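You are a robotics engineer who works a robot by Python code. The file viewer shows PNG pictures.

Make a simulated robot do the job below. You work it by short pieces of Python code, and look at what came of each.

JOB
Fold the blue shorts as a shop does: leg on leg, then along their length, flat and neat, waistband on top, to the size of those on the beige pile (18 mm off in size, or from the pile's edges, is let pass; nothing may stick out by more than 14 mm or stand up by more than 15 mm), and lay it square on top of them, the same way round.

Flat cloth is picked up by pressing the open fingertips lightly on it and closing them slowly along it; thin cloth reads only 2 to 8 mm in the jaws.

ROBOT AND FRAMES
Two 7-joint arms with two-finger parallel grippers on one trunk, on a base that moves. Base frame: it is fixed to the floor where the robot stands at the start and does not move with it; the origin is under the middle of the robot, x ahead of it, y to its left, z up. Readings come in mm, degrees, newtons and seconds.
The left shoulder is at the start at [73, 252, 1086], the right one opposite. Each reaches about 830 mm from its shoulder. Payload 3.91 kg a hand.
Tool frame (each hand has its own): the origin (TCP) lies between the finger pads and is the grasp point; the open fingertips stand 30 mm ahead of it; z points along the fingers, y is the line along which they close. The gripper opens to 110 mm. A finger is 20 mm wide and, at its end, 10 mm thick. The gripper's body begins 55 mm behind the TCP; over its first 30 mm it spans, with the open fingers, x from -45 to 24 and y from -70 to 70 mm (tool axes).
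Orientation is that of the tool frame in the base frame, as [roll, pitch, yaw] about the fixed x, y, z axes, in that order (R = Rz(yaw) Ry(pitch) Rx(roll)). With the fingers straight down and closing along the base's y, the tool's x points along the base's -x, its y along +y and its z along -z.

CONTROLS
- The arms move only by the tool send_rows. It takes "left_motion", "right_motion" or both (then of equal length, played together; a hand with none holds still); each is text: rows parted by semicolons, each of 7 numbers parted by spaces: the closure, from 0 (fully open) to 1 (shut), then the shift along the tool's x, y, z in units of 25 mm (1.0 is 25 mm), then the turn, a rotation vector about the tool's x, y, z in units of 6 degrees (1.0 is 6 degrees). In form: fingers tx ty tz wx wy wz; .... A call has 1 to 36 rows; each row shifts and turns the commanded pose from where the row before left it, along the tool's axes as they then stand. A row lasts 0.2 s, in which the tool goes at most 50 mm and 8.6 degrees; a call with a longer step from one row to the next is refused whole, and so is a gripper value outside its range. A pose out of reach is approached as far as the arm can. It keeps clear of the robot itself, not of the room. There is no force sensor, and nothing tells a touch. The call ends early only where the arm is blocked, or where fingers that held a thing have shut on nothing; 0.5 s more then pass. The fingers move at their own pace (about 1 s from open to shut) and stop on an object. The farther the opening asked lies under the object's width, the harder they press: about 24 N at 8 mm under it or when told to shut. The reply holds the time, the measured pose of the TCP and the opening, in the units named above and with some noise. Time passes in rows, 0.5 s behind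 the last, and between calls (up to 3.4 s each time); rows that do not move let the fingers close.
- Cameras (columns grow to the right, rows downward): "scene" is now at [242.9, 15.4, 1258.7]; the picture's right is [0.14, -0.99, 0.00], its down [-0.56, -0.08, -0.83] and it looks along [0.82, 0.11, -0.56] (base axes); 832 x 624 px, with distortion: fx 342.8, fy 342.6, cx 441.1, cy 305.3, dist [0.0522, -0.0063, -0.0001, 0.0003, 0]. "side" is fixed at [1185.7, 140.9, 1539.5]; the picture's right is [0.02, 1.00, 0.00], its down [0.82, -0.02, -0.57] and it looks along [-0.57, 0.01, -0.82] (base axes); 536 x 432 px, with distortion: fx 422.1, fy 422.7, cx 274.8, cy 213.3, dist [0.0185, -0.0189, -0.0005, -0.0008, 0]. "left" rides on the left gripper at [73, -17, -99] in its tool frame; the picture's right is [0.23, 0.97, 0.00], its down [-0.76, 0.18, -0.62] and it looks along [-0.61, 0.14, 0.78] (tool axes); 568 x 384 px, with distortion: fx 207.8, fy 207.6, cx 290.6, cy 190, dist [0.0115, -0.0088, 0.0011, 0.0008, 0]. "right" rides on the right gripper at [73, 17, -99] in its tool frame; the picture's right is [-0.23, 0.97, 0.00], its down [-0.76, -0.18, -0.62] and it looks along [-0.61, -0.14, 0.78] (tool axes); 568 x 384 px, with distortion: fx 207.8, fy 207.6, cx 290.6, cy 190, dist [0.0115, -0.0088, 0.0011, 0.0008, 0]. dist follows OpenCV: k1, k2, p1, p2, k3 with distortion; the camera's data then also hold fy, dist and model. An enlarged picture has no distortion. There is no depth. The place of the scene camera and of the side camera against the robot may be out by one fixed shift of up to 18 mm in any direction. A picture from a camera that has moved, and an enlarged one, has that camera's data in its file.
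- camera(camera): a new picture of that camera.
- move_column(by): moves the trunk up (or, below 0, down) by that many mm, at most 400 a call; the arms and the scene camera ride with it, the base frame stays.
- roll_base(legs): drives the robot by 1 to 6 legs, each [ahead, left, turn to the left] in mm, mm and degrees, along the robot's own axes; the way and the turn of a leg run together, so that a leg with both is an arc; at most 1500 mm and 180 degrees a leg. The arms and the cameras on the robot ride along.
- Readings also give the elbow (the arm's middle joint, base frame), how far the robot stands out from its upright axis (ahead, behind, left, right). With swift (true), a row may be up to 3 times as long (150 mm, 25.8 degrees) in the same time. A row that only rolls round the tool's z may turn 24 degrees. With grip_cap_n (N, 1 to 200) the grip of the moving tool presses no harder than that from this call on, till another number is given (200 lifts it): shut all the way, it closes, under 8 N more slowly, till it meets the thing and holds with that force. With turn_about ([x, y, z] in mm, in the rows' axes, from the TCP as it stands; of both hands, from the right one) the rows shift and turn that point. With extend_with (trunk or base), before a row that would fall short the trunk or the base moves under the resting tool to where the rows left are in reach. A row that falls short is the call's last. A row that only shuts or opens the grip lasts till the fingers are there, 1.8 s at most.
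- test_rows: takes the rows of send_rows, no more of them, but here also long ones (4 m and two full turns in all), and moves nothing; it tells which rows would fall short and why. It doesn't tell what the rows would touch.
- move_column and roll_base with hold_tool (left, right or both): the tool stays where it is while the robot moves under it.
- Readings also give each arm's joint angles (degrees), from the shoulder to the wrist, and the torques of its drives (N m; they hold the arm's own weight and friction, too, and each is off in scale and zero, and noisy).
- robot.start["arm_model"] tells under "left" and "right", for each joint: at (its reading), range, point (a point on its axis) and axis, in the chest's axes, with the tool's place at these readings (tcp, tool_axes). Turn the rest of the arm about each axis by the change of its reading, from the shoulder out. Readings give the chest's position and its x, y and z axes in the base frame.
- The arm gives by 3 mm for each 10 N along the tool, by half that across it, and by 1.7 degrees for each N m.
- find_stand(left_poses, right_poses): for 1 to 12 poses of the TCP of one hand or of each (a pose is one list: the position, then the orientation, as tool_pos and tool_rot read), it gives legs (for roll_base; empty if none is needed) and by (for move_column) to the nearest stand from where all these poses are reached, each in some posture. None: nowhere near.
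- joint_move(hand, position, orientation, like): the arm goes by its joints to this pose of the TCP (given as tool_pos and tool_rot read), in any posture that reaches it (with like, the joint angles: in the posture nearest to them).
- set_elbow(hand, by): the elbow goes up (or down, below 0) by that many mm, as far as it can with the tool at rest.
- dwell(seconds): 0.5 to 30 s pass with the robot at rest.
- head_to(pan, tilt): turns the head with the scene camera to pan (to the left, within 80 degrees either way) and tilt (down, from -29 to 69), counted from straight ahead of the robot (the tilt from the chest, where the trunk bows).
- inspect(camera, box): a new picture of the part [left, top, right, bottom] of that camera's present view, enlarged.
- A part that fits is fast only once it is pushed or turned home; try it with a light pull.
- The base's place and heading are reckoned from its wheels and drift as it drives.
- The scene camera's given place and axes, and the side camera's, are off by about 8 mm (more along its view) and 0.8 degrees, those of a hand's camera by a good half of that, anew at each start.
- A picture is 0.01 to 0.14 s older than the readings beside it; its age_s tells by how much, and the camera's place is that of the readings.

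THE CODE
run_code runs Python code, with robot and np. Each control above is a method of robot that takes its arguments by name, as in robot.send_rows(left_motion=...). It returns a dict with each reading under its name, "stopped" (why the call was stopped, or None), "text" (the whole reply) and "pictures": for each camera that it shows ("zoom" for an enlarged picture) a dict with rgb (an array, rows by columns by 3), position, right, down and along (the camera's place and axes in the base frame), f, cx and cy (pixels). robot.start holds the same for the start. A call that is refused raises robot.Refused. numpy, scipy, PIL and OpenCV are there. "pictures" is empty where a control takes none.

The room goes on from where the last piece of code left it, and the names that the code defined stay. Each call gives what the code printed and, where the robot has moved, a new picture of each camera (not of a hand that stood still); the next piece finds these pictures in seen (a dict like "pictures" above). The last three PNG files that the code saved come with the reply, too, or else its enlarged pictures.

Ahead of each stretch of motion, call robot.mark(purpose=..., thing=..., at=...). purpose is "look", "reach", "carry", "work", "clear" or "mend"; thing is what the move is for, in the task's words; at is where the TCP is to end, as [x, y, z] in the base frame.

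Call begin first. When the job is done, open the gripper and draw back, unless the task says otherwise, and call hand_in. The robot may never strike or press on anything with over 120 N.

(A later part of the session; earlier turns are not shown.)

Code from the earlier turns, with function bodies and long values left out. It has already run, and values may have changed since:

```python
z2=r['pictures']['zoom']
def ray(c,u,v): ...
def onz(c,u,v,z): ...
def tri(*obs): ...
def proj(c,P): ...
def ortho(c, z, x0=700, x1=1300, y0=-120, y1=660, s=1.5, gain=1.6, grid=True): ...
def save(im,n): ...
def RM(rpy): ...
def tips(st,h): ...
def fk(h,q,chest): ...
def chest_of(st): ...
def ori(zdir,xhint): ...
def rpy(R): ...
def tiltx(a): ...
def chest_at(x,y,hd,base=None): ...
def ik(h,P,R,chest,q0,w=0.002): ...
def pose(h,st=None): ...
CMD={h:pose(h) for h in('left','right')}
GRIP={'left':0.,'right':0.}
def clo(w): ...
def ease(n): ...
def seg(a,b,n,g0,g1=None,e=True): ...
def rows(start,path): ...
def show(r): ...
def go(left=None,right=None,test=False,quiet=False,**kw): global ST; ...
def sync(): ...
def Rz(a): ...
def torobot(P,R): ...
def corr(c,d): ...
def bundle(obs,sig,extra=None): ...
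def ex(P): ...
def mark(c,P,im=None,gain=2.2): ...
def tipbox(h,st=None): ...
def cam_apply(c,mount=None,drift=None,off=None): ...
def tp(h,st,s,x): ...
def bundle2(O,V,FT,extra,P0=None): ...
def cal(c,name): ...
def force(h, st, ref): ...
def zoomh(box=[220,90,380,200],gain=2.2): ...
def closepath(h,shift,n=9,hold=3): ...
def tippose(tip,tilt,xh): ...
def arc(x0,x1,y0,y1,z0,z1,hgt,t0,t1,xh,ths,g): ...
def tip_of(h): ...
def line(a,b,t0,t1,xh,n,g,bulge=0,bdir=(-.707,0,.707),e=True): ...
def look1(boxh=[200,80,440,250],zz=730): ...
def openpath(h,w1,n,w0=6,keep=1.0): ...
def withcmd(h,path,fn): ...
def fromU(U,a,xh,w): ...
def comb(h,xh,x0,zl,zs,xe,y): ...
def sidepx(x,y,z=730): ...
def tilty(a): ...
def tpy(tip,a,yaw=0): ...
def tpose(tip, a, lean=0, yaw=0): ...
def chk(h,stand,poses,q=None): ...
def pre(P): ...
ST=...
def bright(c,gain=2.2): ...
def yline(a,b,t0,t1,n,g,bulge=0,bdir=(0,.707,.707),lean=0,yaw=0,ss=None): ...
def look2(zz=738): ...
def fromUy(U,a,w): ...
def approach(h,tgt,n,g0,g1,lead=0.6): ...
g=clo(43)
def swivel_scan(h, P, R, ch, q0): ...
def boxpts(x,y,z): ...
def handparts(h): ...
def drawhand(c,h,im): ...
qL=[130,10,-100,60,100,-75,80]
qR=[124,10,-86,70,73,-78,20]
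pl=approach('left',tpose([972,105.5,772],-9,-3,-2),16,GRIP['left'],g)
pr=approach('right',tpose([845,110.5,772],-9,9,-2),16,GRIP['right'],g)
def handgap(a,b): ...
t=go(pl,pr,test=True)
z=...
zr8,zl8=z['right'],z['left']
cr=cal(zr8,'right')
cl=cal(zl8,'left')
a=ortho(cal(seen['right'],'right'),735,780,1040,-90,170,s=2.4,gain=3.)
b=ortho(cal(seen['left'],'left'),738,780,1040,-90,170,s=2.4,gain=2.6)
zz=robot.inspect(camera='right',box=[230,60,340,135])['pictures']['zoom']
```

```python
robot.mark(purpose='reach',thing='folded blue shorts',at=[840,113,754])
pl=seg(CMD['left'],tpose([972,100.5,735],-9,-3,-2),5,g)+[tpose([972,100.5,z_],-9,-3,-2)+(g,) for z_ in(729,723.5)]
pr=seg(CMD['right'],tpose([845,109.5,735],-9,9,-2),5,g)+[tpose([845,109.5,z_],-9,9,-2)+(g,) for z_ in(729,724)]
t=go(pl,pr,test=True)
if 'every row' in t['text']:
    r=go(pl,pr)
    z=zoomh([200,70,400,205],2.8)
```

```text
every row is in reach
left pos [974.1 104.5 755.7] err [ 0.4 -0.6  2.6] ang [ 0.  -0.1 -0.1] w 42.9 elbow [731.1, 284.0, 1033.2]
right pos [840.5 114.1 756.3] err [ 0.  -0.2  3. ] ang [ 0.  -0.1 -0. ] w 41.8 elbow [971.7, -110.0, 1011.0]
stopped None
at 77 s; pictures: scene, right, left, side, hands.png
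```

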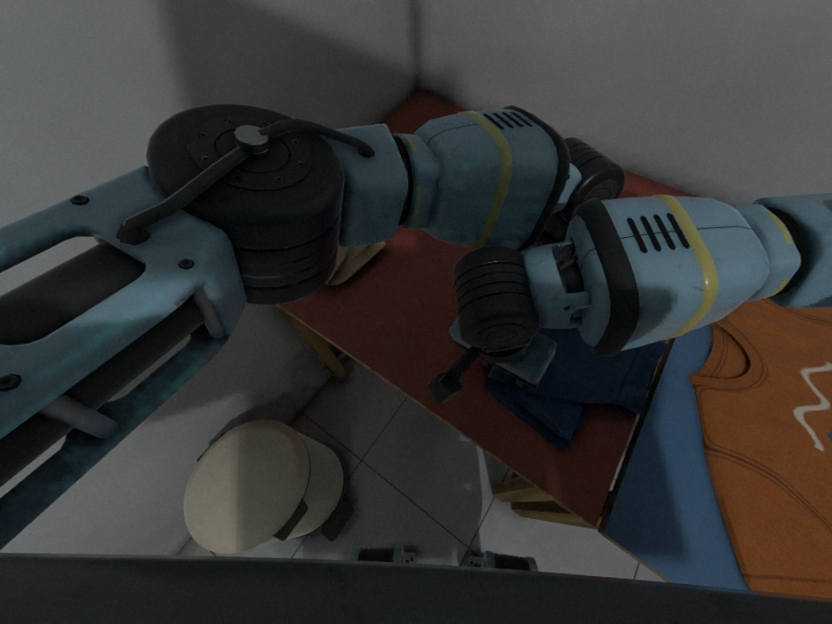

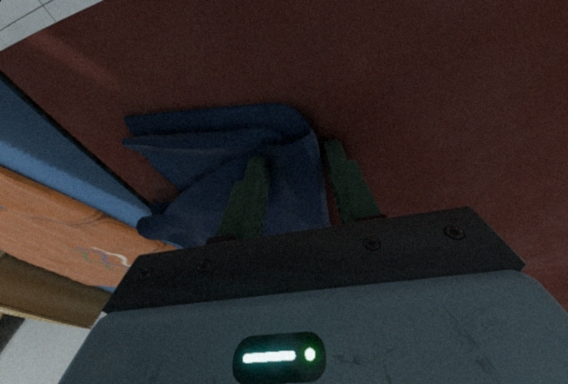

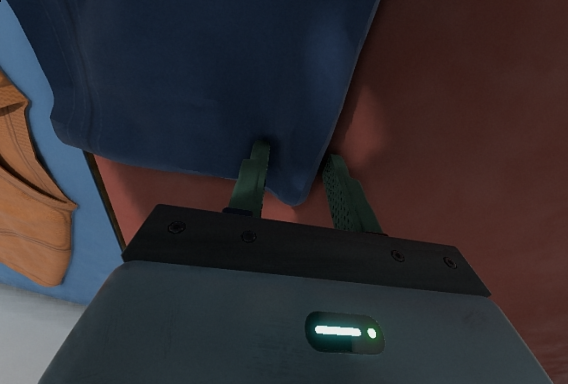

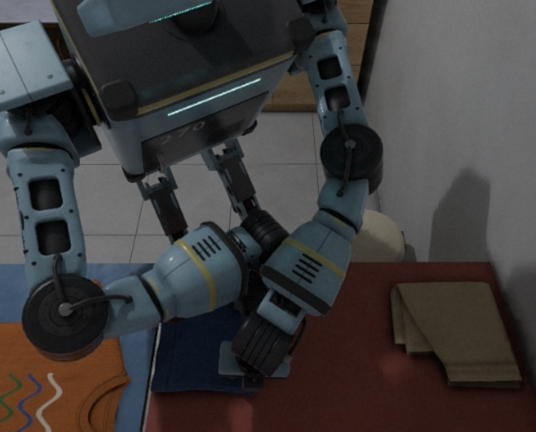

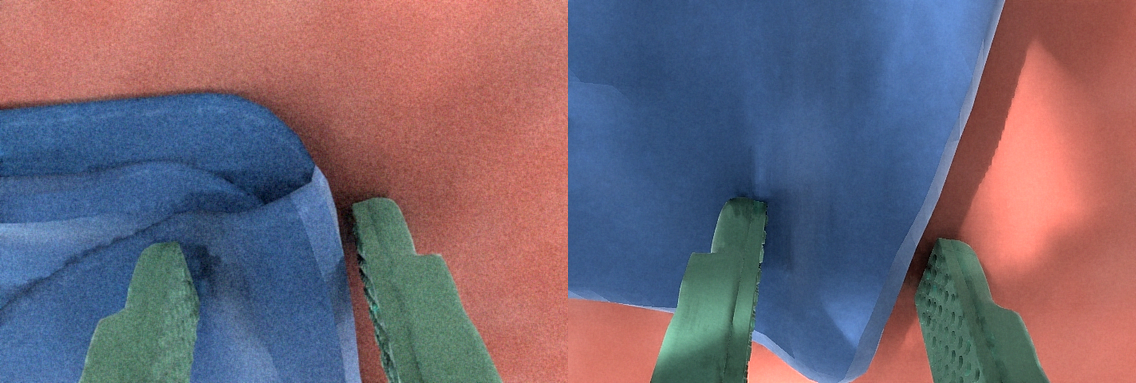

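```python
robot.mark(purpose='work',thing='folded blue shorts',at=[840,101,754])
pl=[];pr=[]
for k,w in enumerate([38,33,28,23,18,13,7,0,0,0]):
    s=min(1,(k+1.5)/6)
    pl.append(tpose([971.5,100.5-15*s,723.5],-9-4*s,-3,-2)+(clo(w),));pr.append(tpose([844.5,109.5-15*s,724],-9-4*s,9,-2)+(clo(w),))
t=go(pl,pr,test=True)
if 'every row' in t['text']:
    r=go(pl,pr)
    z=zoomh([200,70,400,205],2.8)
    zc=robot.inspect(camera='scene',box=[465,290,695,470])['pictures']['zoom'];save(bright(zc,3.2),'b.png')
```

```text
every row is in reach
left pos [973.9  92.6 757.8] err [0.6 0.4 5.1] ang [-0.5 -0.  -0. ] w 11.0 elbow [729.9, 286.0, 1026.2]
right pos [840.5 102.3 756.3] err [0.5 1.  3.4] ang [-0.  -0.3 -0.1] w 10.3 elbow [972.1, -107.1, 1015.0]
stopped None
at 79 s; pictures: scene, right, left, side, hands.png, b.png
```

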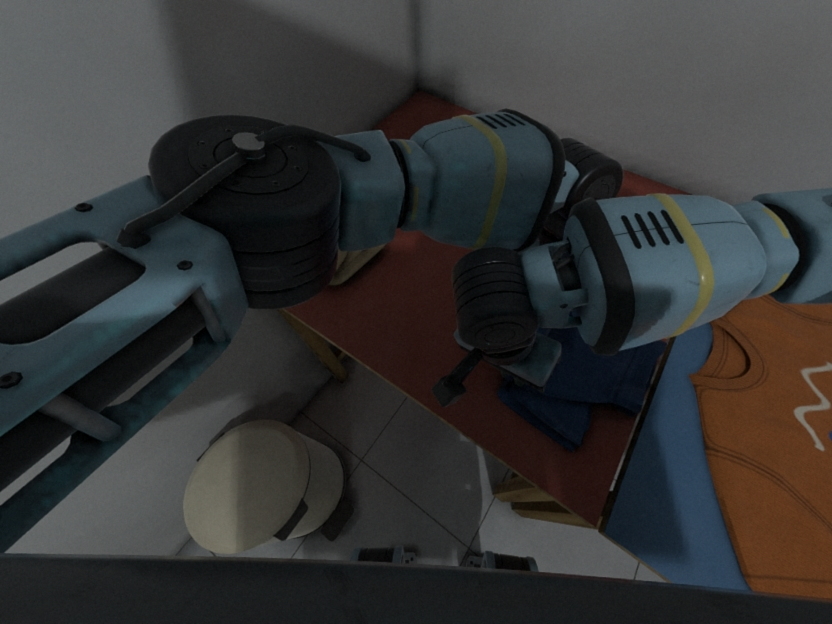

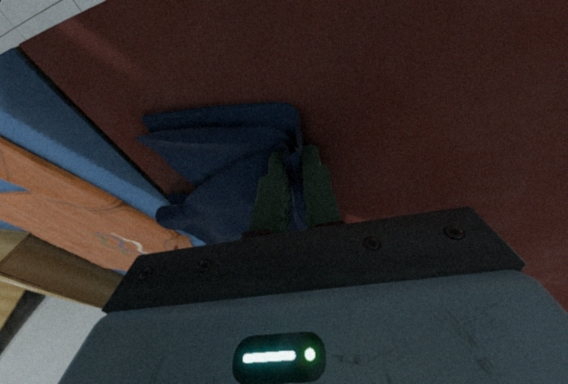

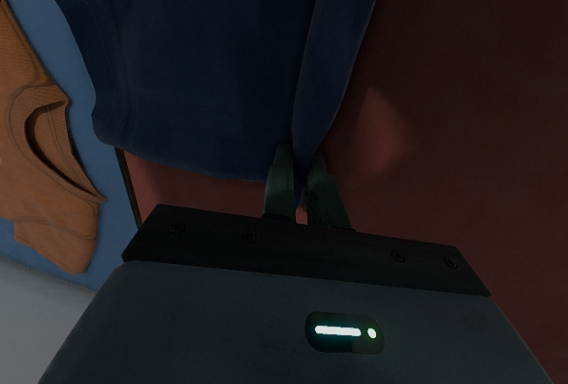

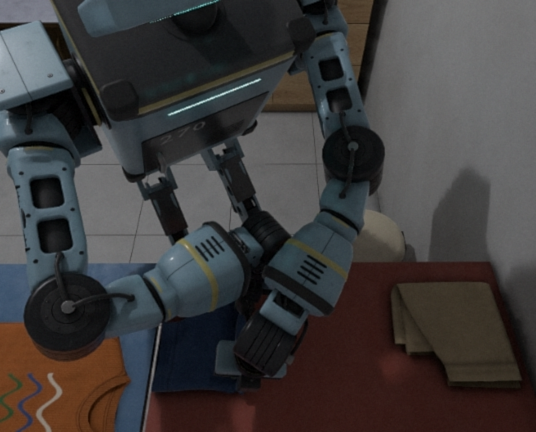

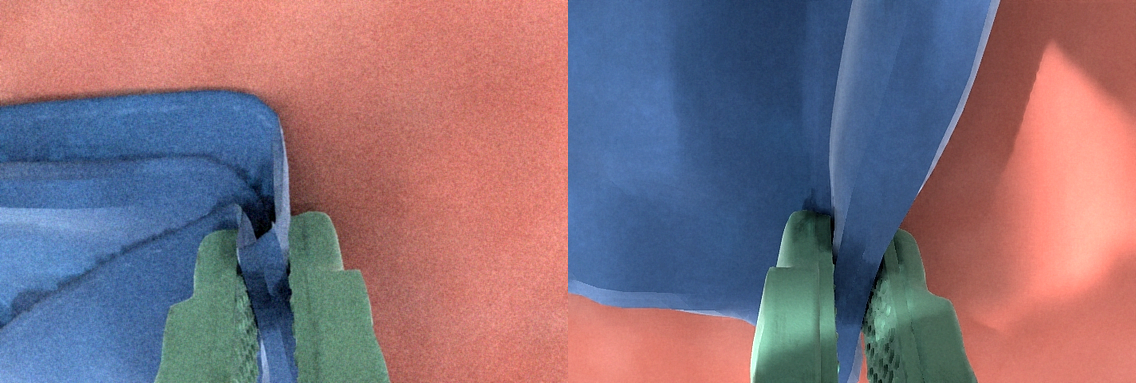

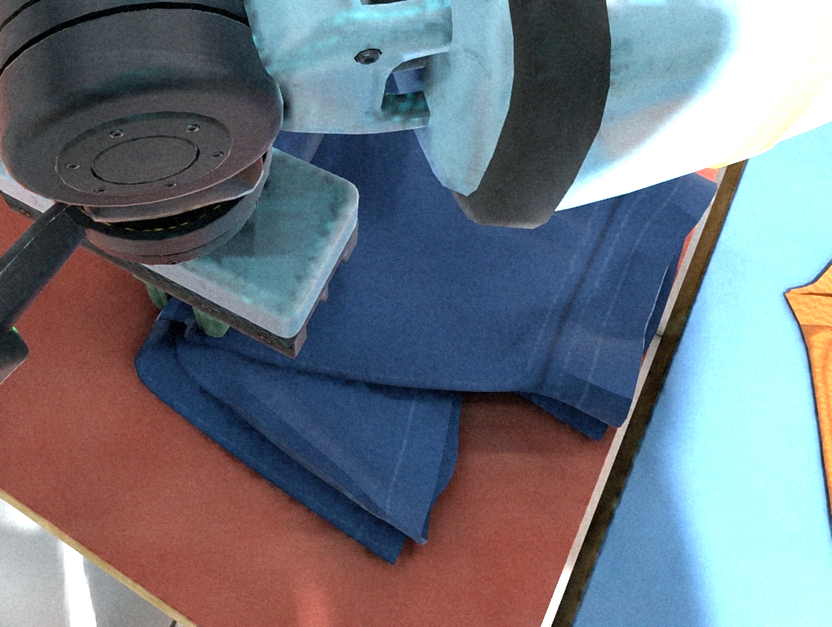

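```python
def pair(C,psi,tilt,ll,lr,g=1.,half=63.6,dpsi=-2.05,dz=0):
    u=np.array([np.cos(np.radians(psi+dpsi)),np.sin(np.radians(psi+dpsi)),0]);C=np.array(C,float)
    return tpose(C+half*u+[0,0,dz],tilt,ll,psi)+(g,),tpose(C-half*u-[0,0,dz],tilt,lr,psi)+(g,)
def pairpath(a,b,n,ss=None,g=1.):
    a=np.array(a,float);b=np.array(b,float);L=[];Rr=[]
    for s in (ease(n) if ss is None else ss):
        v=a+(b-a)*s;l,r_=pair(v[:3],*v[3:7],g=g);L.append(l);Rr.append(r_)
    return L,Rr
K0=[908,90,726,-2,-13,-3,9];K1=[908,130,925,5,-13,-2,10]
pl,pr=pairpath(K0,K1,14)
t=go(pl,pr,test=True)
if 'every row' in t['text']:
    robot.mark(purpose='carry',thing='folded blue shorts',at=list(pr[-1][0]))
    r=go(pl,pr)
    z=zoomh([150,0,450,205],2.8)
    zc=robot.inspect(camera='scene',box=[380,200,660,450])['pictures']['zoom'];save(bright(zc,3.2),'b.png')
    zs=robot.inspect(camera='side',box=[170,250,350,400])['pictures']['zoom'];save(bright(zs,2.2),'c.png')
```

```text
every row is in reach
left pos [972.3 139.4 954.6] err [ 0.3 -0.7  0.4] ang [-0.2 -0.3 -0. ] w 9.9 elbow [713.9, 348.9, 1143.8]
right pos [839.  133.5 953.4] err [ 0.3  0.6 -0.4] ang [-0.1  0.2  0. ] w 9.1 elbow [964.9, -89.1, 1167.0]
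stopped None
at 86 s; pictures: scene, right, left, side, hands.png, b.png, c.png
```

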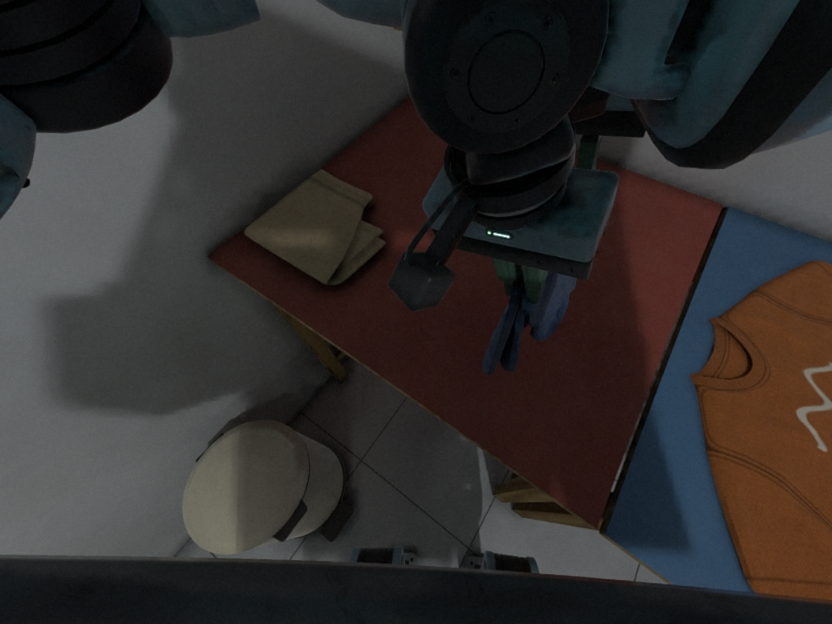

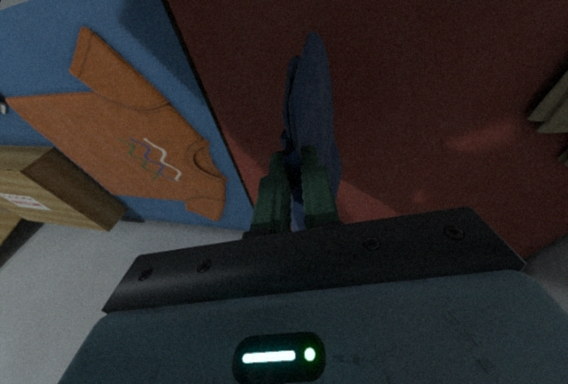

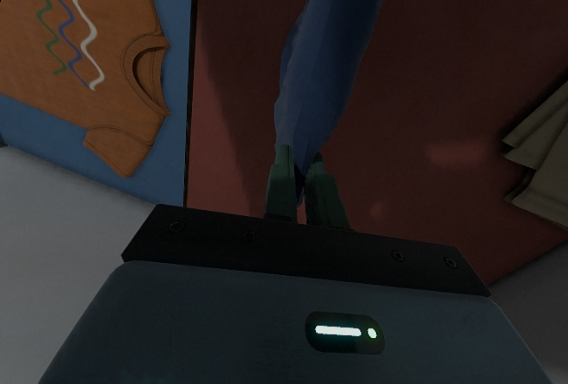

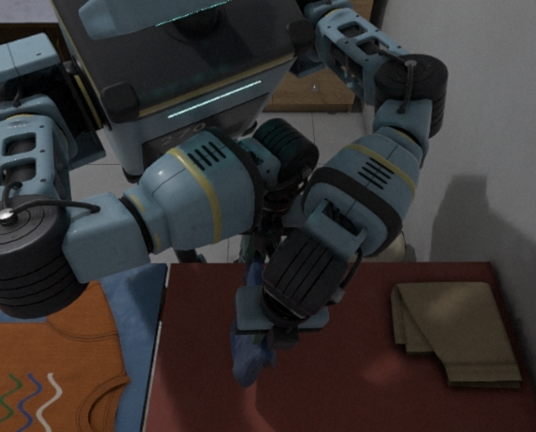

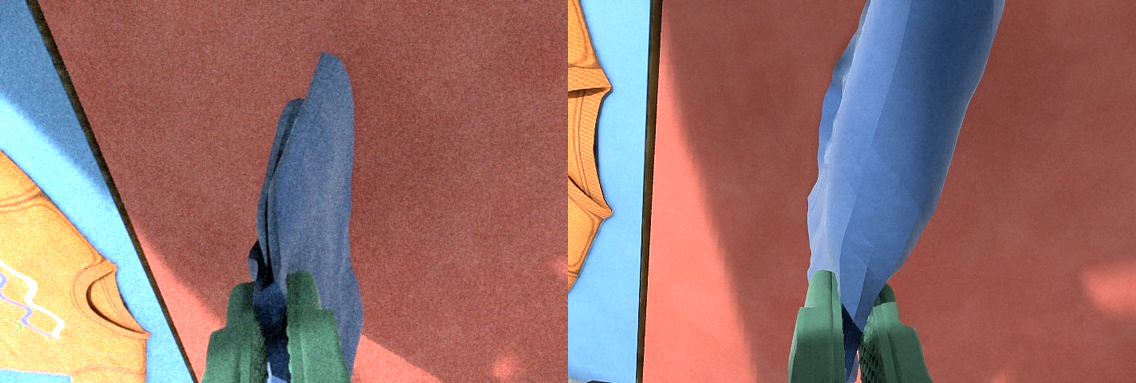

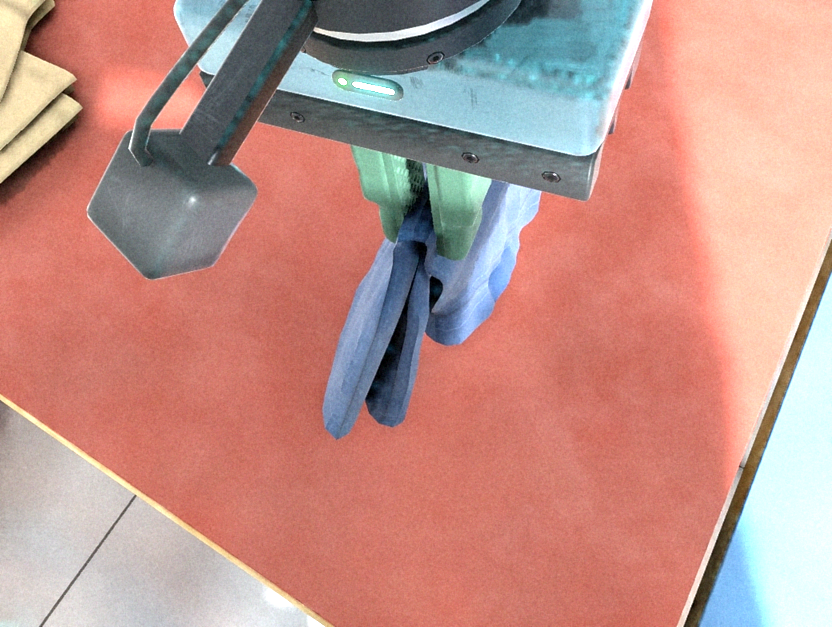

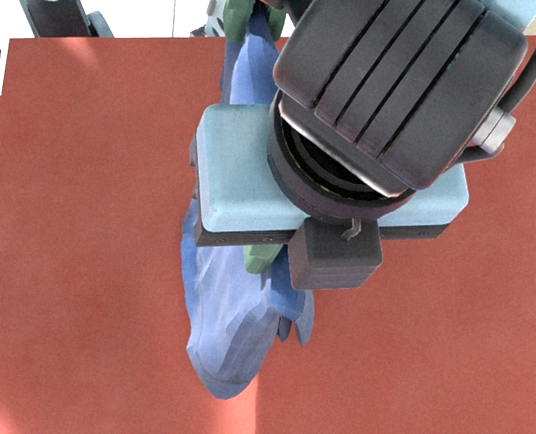

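```python
robot.mark(purpose='carry',thing='folded blue shorts',at=[970,423,952])
h0=ST['robot x, y, heading']
r=robot.roll_base(legs=[[0,0,14.6]]);ST=r;print(r['stopped'],r['robot x, y, heading'],r['left_grip_width'],r['right_grip_width'])
h1=r['robot x, y, heading'];dh=h1[2]-h0[2]
for h in CMD:
    p,R=CMD[h];CMD[h]=(np.array([h1[0],h1[1],0])+Rz(dh)@(p-[h0[0],h0[1],0]),Rz(dh)@R);print(h,CMD[h][0]-pose(h)[0])
Cn=(tip_of('left')+tip_of('right'))/2
K2=[*Cn,5+dh,-13,-2,10];K3=[985,496,925,91,-28,9,21];K4=[845,496,757,91,-42,9,21]
print(K2)
pl,pr=pairpath(K2,K3,20);pl2,pr2=pairpath(K3,K4,12)
t=go(pl+pl2,pr+pr2,test=True)
for h,p in(('left',pl+pl2),('right',pr+pr2)):
    chq=ST[h+'_joint angles']
    for k in(4,9,14,19,25,31):
        chq,e,el=ik(h,p[k][0],p[k][1],chest_of(ST),chq);print(h,p[k][0],chq.round(),round(e,1),el.round())
```

```text
None [466.2, -22.5, 45.0] 9.9 9.1
left [-7.4 -0.5 -0.2]
right [-7.6 -0.6 -0.2]
[np.float64(848.1786435706931), np.float64(234.79332648922986), np.float64(925.0), 19.6, -13, -2, 10]
every row is in reach
left [925.1 328.4 953.8] [131.   2. -98.  63. 113. -76.  48.] 0.0 [ 591.  426. 1141.]
left [945.  420.8 953. ] [ 130.    6. -100.   56.  110.  -69.   59.] 0.0 [ 575.  444. 1135.]
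left [961.2 503.7 952. ] [ 129.    6. -103.   47.  106.  -61.   73.] 0.0 [ 575.  445. 1131.]
left [972.3 554.7 951.2] [ 128.    2. -106.   36.  103.  -58.   82.] 0.0 [ 591.  430. 1123.]
left [899.3 554.6 865.3] [ 126.   23. -111.   72.   84.  -40.  106.] 0.0 [ 496.  505. 1103.]
left [826.4 554.6 779. ] [ 112.   37. -107.   87.   54.  -31.  122.] 0.0 [ 416.  530. 1037.]
right [812.3 257.2 953.2] [ 136.   12.  -98.  107.   95. -100.  102.] 0.0 [ 956.   50. 1170.]
right [865.6 313.6 952.1] [ 137.   11. -102.   98.   84.  -94.   72.] 0.0 [ 951.   54. 1174.]
right [926.2 375.1 950.8] [ 136.   11. -106.   88.   75.  -81.   43.] 0.0 [ 954.   53. 1168.]
right [970.9 421.4 949.7] [ 134.   11. -107.   78.   72.  -69.   22.] 0.0 [ 957.   55. 1155.]
right [898.  421.4 863.9] [ 128.    3. -113.   84.   58.  -73.   40.] 0.0 [ 929.   94. 1117.]
right [825.3 421.3 777.8] [ 119.  -10. -120.   80.   48.  -78.   52.] 0.0 [ 872.  137. 1060.]
at 89 s; pictures: scene, right, left, side
```

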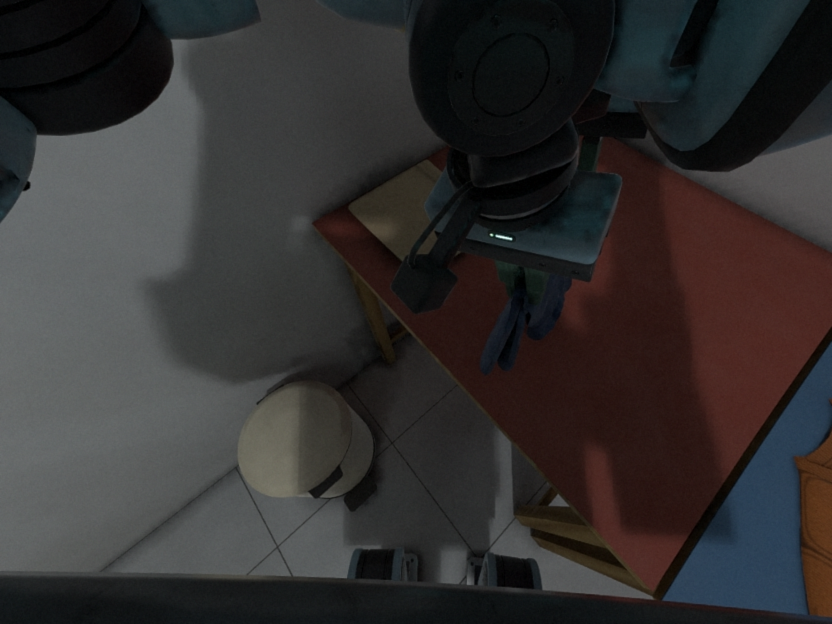

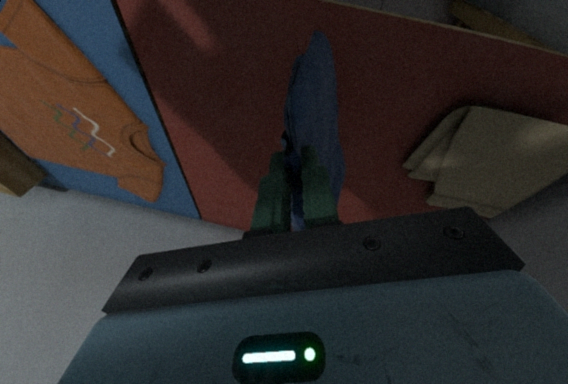

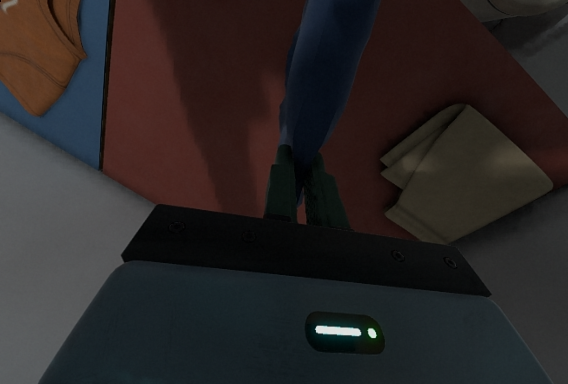

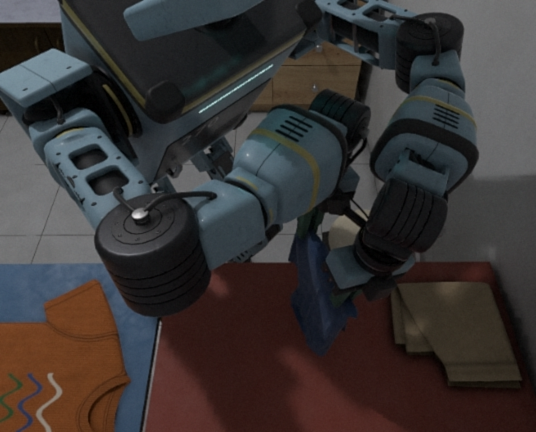

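```python
d=np.mean([pose(h)[0]-CMD[h][0] for h in CMD],0);d[2]=0
for h in CMD: CMD[h]=(CMD[h][0]+d,CMD[h][1]);print(h,CMD[h][0]-pose(h)[0])
S9=dict(seen)
zl9=robot.inspect(camera='left',box=[370,90,568,250])['pictures']['zoom']
zr9=robot.inspect(camera='right',box=[390,90,568,230])['pictures']['zoom']
a=ortho(cal(zl9,'left'),744,760,1040,360,660,s=2.2,gain=2.6);b=ortho(cal(zr9,'right'),744,760,1040,360,660,s=2.2,gain=2.6)
save(np.hstack([a,b]),'c.png')
a=ortho(cal(S9['scene'],'scene'),720,100,1000,300,700,s=1,gain=2.4);b=ortho(cal(S9['scene'],'scene'),0,100,1000,300,700,s=1,gain=2.4)
save(np.hstack([a,b]),'b.png')
save(ortho(cal(z2,'side'),744,760,1040,360,660,s=2.2,gain=1.8),'a.png')
```

```text
left [ 0.1  0.  -0.2]
right [-0.1 -0.  -0.2]
at 91 s; pictures: c.png, b.png, a.png
```

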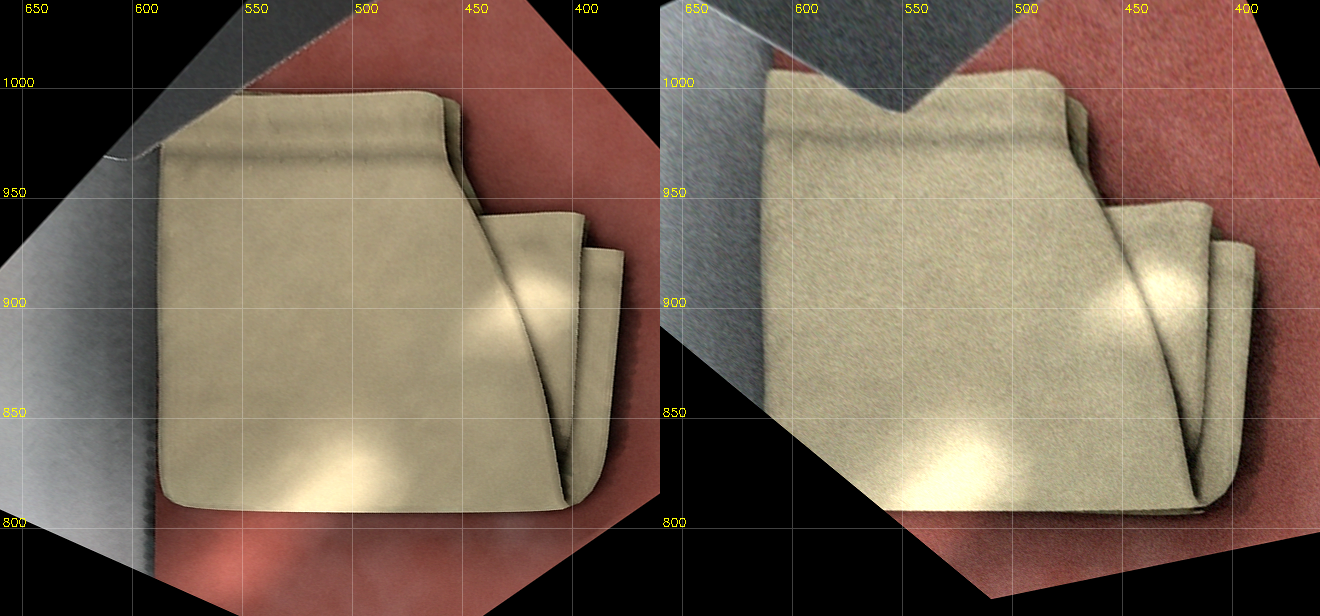

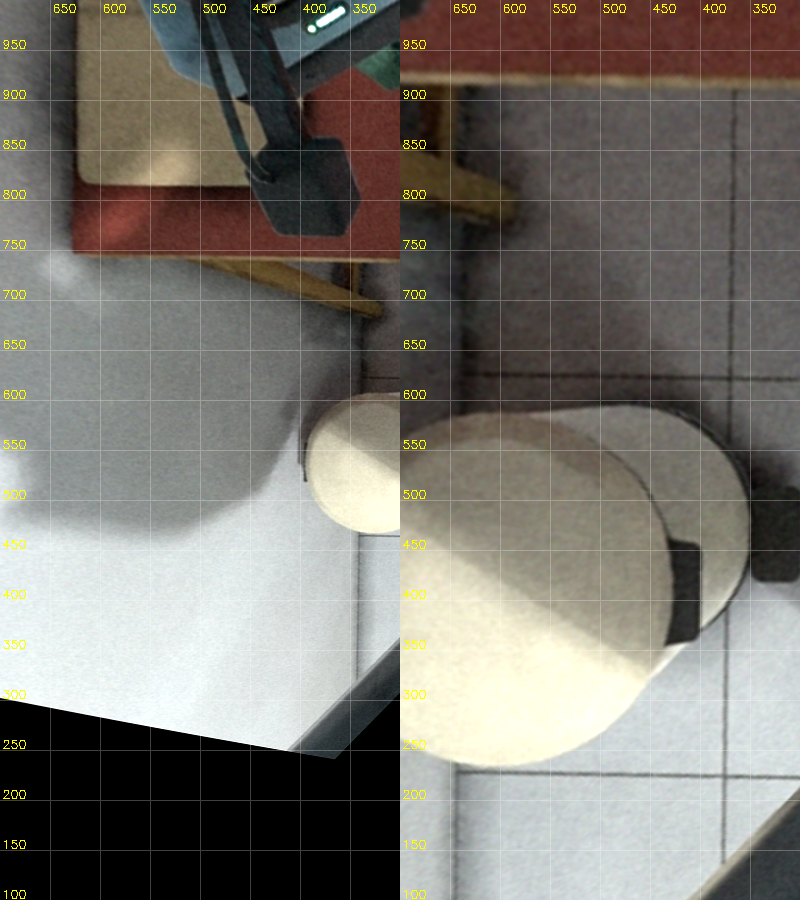

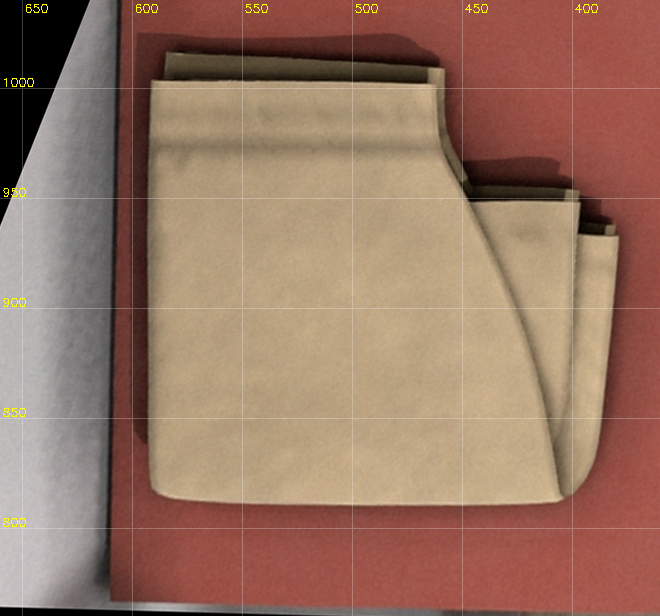

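```python
Cn=(tip_of('left')+tip_of('right'))/2
K2=[*Cn,5+dh,-13,-2,10];K3=[992,494,922,91.5,-28,9,21]
pl,pr=pairpath(K2,K3,22)
t=go(pl,pr,test=True)
def look3(zz=760):
    zs=robot.inspect(camera='side',box=[365,255,536,410])['pictures']['zoom'];save(bright(zs,2.2),'c.png')
    z=zoomh([130,0,470,230],2.8)
    zc=robot.inspect(camera='scene',box=[300,100,520,300])['pictures']['zoom'];save(bright(zc,3.0),'b.png')
    return z,zs,zc
if 'every row' in t['text']:
    robot.mark(purpose='carry',thing='folded blue shorts',at=list(pr[-1][0]))
    r=go(pl,pr);print(r['left_joint torques'])
    z,zs,zc=look3()
```

```text
every row is in reach
left pos [978.5 551.8 947.6] err [-0.3 -0.7 -0.6] ang [-0.3 -0.3  0. ] w 9.5 elbow [596.9, 423.0, 1118.0]
right pos [978.3 420.  945. ] err [-0.2  0.7 -1.7] ang [-0.2  0.1  0.4] w 7.2 elbow [962.8, 51.0, 1141.1]
stopped None
[24.58, 3.99, 5.72, -4.34, -0.77, 0.85, -0.14]
at 98 s; pictures: scene, right, left, side, c.png, hands.png, b.png
```

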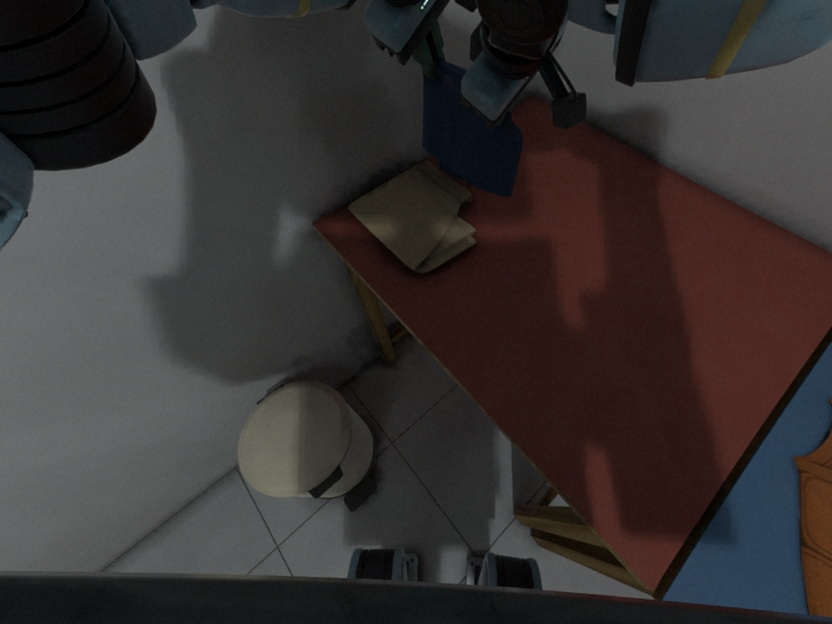

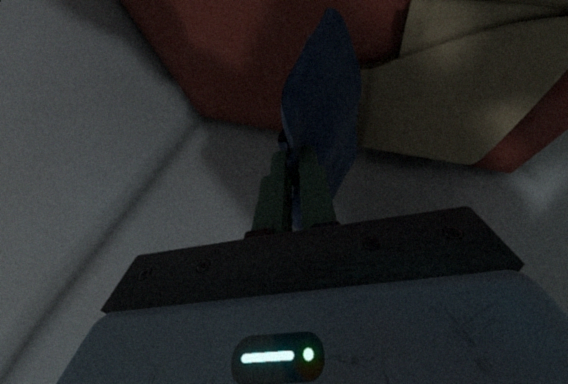

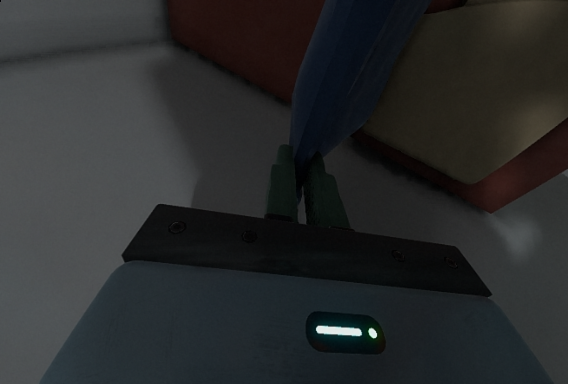

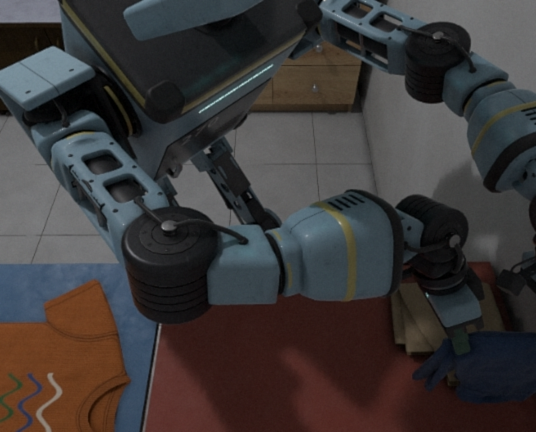

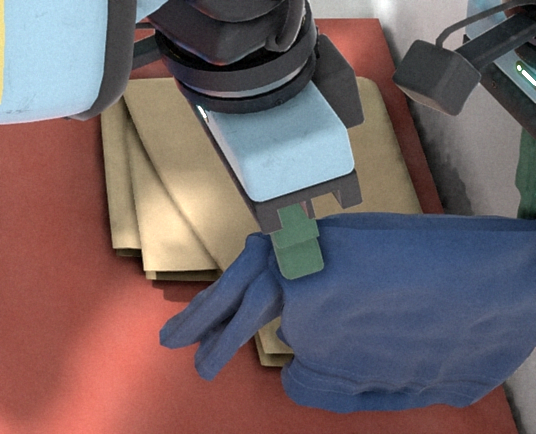

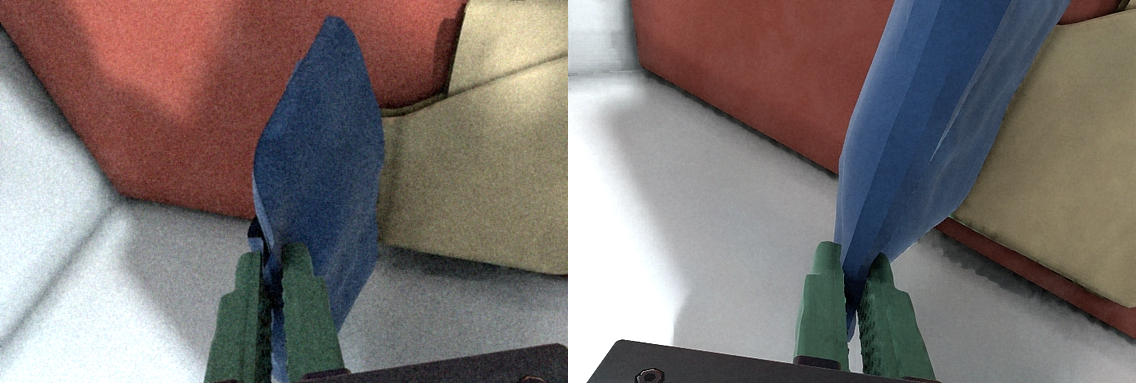

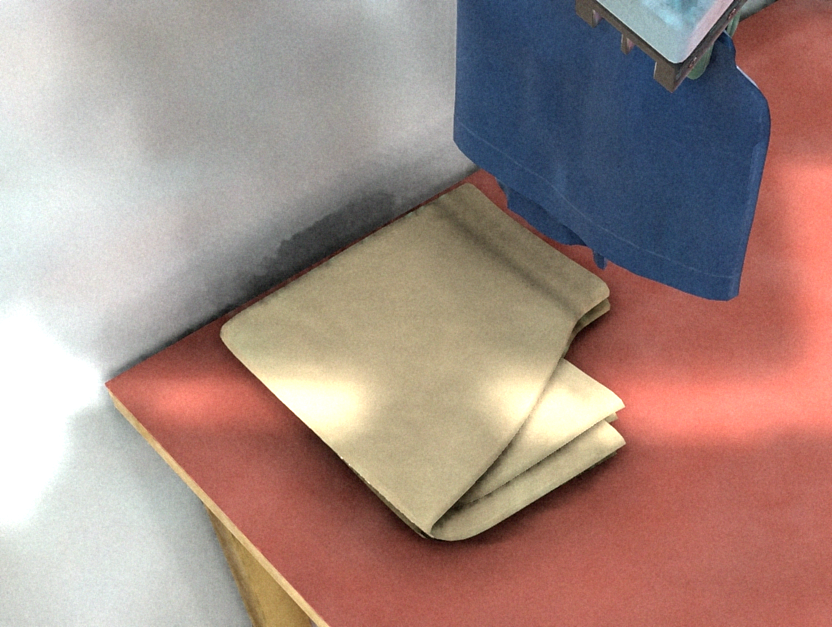

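```python
cs=cal(zs,'side');cc=cal(zc,'scene');cr=cal(z['right'],'right')
print('A hem outer',tri((cs,163,342),(cc,738,296),(cr,332,16)),tri((cs,163,342),(cc,738,296)))
print('pile h2',tri((cs,114,248),(cc,626,442)),'pile h1',tri((cs,146,271),(cc,625,405)),'fc',tri((cs,123,80),(cc,432,531)))
for zz in(760,770,780): print(zz,[onz(cs,u,v,zz) for u,v in[(285,392),(350,411),(450,408),(500,388)]],[onz(cc,u,v,zz) for u,v in[(506,207),(560,243),(601,267)]])
for x in(1000,1010,1020):
    o,d=ray(cc,454,140);print('hem inner',o+d*(x-o[0])/d[0])
print(tip_of('left'),tip_of('right'))
for h in('left','right'):
    print(h,proj(cs,tipbox(h)).mean(0),proj(cs,tipbox(h)))
```

```text
A hem outer (array([1005. ,  388.1,  792.6]), [4.3, 2.5, 6.8]) (array([1004.2,  384.8,  791.5]), [0.9, 0.9])
pile h2 (array([929.4, 384.1, 735. ]), [1.8, 1.8]) pile h1 (array([946. , 401.6, 737.5]), [1.8, 1.8]) fc (array([810.8, 409.3, 741. ]), [1.2, 1.2])
760 [array([1028.2,  462.1,  760. ]), array([1039.9,  498.4,  760. ]), array([1039.9,  559.4,  760. ]), array([1029.5,  593.9,  760. ])] [array([987.6, 547. , 760. ]), array([989.9, 503. , 760. ]), array([993.6, 472.9, 760. ])]
770 [array([1030.1,  458. ,  770. ]), array([1041.7,  493.8,  770. ]), array([1041.7,  554. ,  770. ]), array([1031.5,  588.1,  770. ])] [array([979.1, 537.7, 770. ]), array([981.4, 494.7, 770. ]), array([985. , 465.3, 770. ])]
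780 [array([1032. ,  453.9,  780. ]), array([1043.5,  489.2,  780. ]), array([1043.5,  548.6,  780. ]), array([1033.4,  582.3,  780. ])] [array([970.7, 528.3, 780. ]), array([972.9, 486.4, 780. ]), array([976.4, 457.7, 780. ])]
hem inner [1000.   608.1  765.9]
hem inner [1010.   620.4  754.7]
hem inner [1020.   632.7  743.4]
[992.6 557.6 922. ] [991.4 430.4 922. ]
left [559.5 244.3] [[584.8 247.4]
 [597.9 261.8]
 [545.5 254. ]
 [558.  268.5]
 [572.8 234.2]
 [560.4 220.6]
 [534.  240.7]
 [522.2 227. ]]
right [316.1 249. ] [[338.4 247.6]
 [347.8 262.1]
 [300.1 260.2]
 [308.9 274.8]
 [331.7 237.4]
 [322.7 223.7]
 [293.8 250. ]
 [285.4 236.1]]
at 98 s; pictures: none, as the robot has not moved
```

```python
def spline(keys,n):
    from scipy.interpolate import PchipInterpolator
    K=np.array(keys,float);d=np.r_[0,np.cumsum(np.linalg.norm(np.diff(K[:,:3],axis=0),axis=1))]
    f=PchipInterpolator(d/d[-1],K);L=[];Rr=[]
    for s in ease(n):
        v=f(min(s,1));l,r_=pair(v[:3],*v[3:7]);L.append(l);Rr.append(r_)
    return L,Rr
K5=[852,494,778,91.5,-42,9,21]
pl,pr=spline([K3,[1006,494,902,91.5,-28,9,21],[975,494,880,91.5,-31,9,21],[910,494,826,91.5,-37,9,21],K5],22)
t=go(pl,pr,test=True)
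if 'every row' in t['text']:
    robot.mark(purpose='carry',thing='folded blue shorts',at=list(pr[-1][0]))
    r=go(pl,pr);print(r['left_joint torques'],r['left_joint angles'],r['right_joint angles'])
    z,zs,zc=look3()
    save(ortho(cal(zs,'side'),755,760,1050,350,650,s=2.8,gain=2.2),'a.png')
```

```text
every row is in reach
left pos [833.8 550.8 798.4] err [ 0.9 -1.6 -1.6] ang [-0.1 -0.5 -0.1] w 9.5 elbow [432.9, 529.1, 1076.9]
right pos [832.4 419.8 797.9] err [-0.5  0.6 -0.9] ang [-0.1  0.4 -0.2] w 7.2 elbow [884.9, 129.1, 1065.9]
stopped None
[20.28, 3.39, 8.56, -2.98, -0.63, 0.18, -0.18] [121.7, 34.1, -117.9, 88.3, 55.1, -26.7, 131.4] [119.5, -6.7, -116.5, 82.3, 47.3, -80.1, 49.2]
at 103 s; pictures: scene, right, left, side, hands.png, b.png, a.png
```

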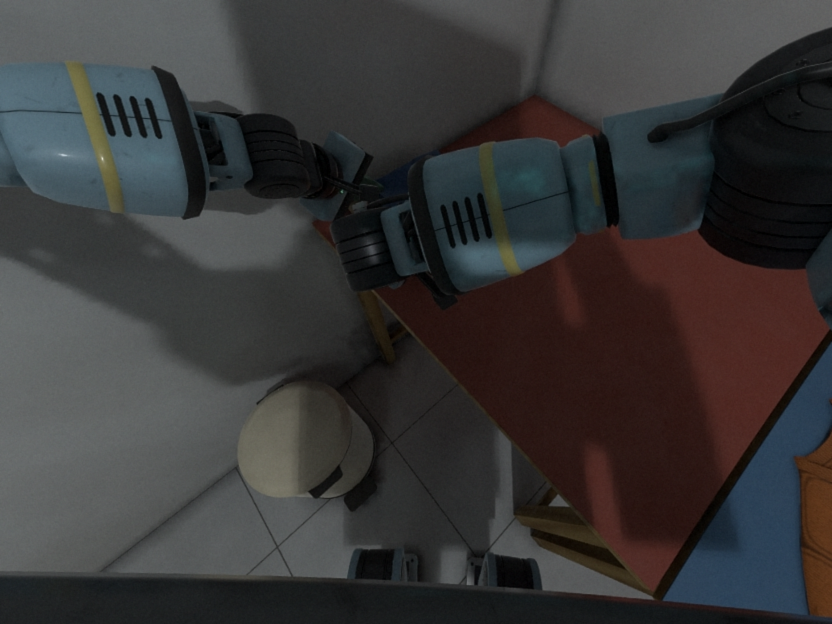

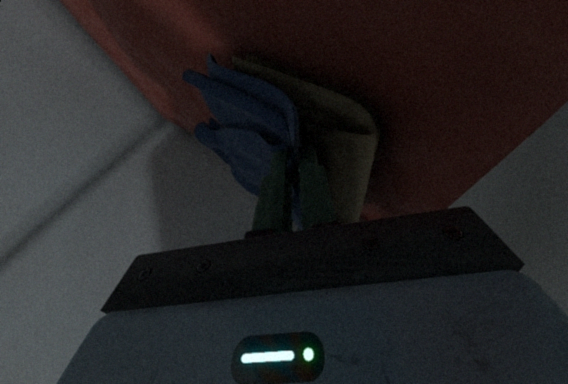

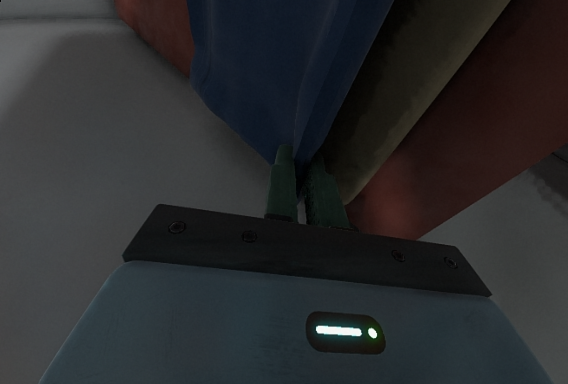

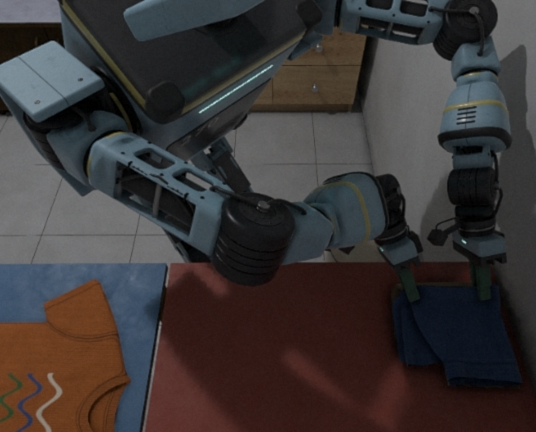

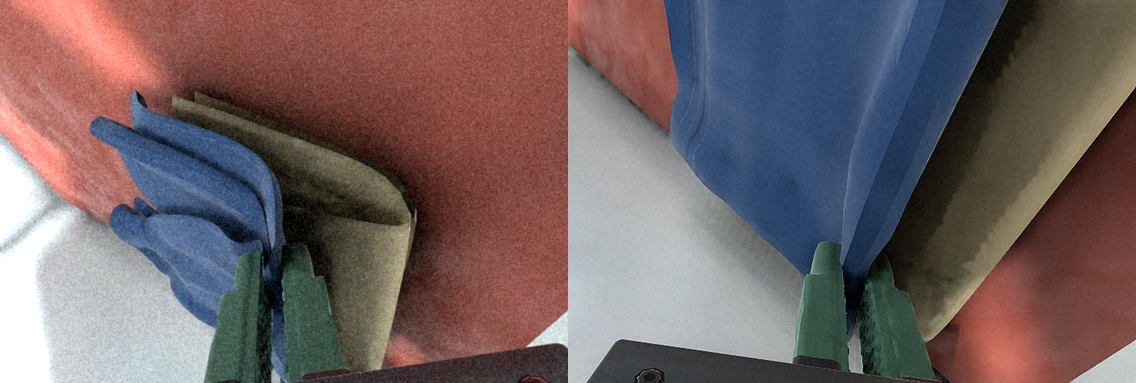

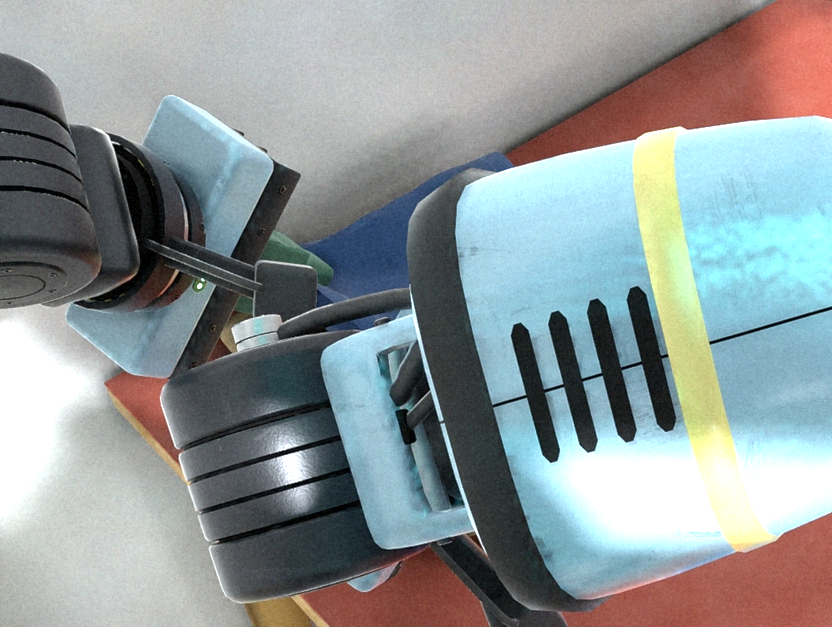

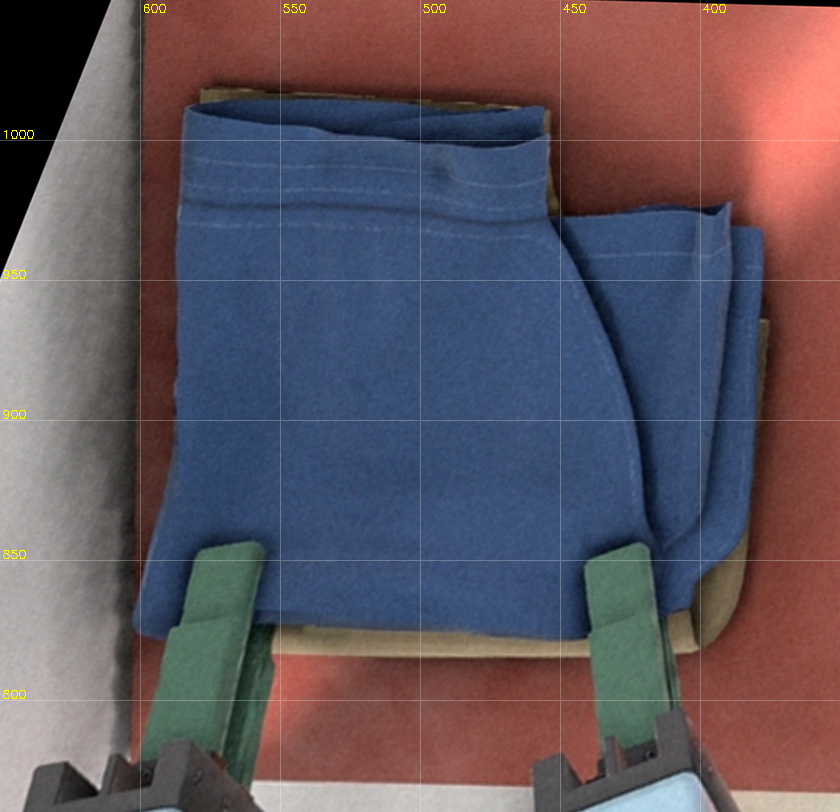

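```python
K6=[832,497,762,91.5,-45,9,21]
pl,pr=pairpath(K5,K6,6)
t=go(pl,pr,test=True)
if 'every row' in t['text']:
    robot.mark(purpose='carry',thing='folded blue shorts',at=list(pr[-1][0]))
    r=go(pl,pr)
    z,zs,zc=look3()
    save(ortho(cal(zs,'side'),755,760,1050,350,650,s=2.8,gain=2.2),'a.png')
```

```text
every row is in reach
left pos [812.8 553.7 782.4] err [ 1.  -1.7 -0.6] ang [-0.3 -0.6 -0. ] w 9.5 elbow [407.1, 534.0, 1057.0]
right pos [811.4 422.6 781.5] err [-0.5  0.5 -0.3] ang [ 0.2  0.1 -0.1] w 7.2 elbow [860.9, 143.1, 1054.9]
stopped None
at 105 s; pictures: scene, right, left, side, hands.png, b.png, a.png
```

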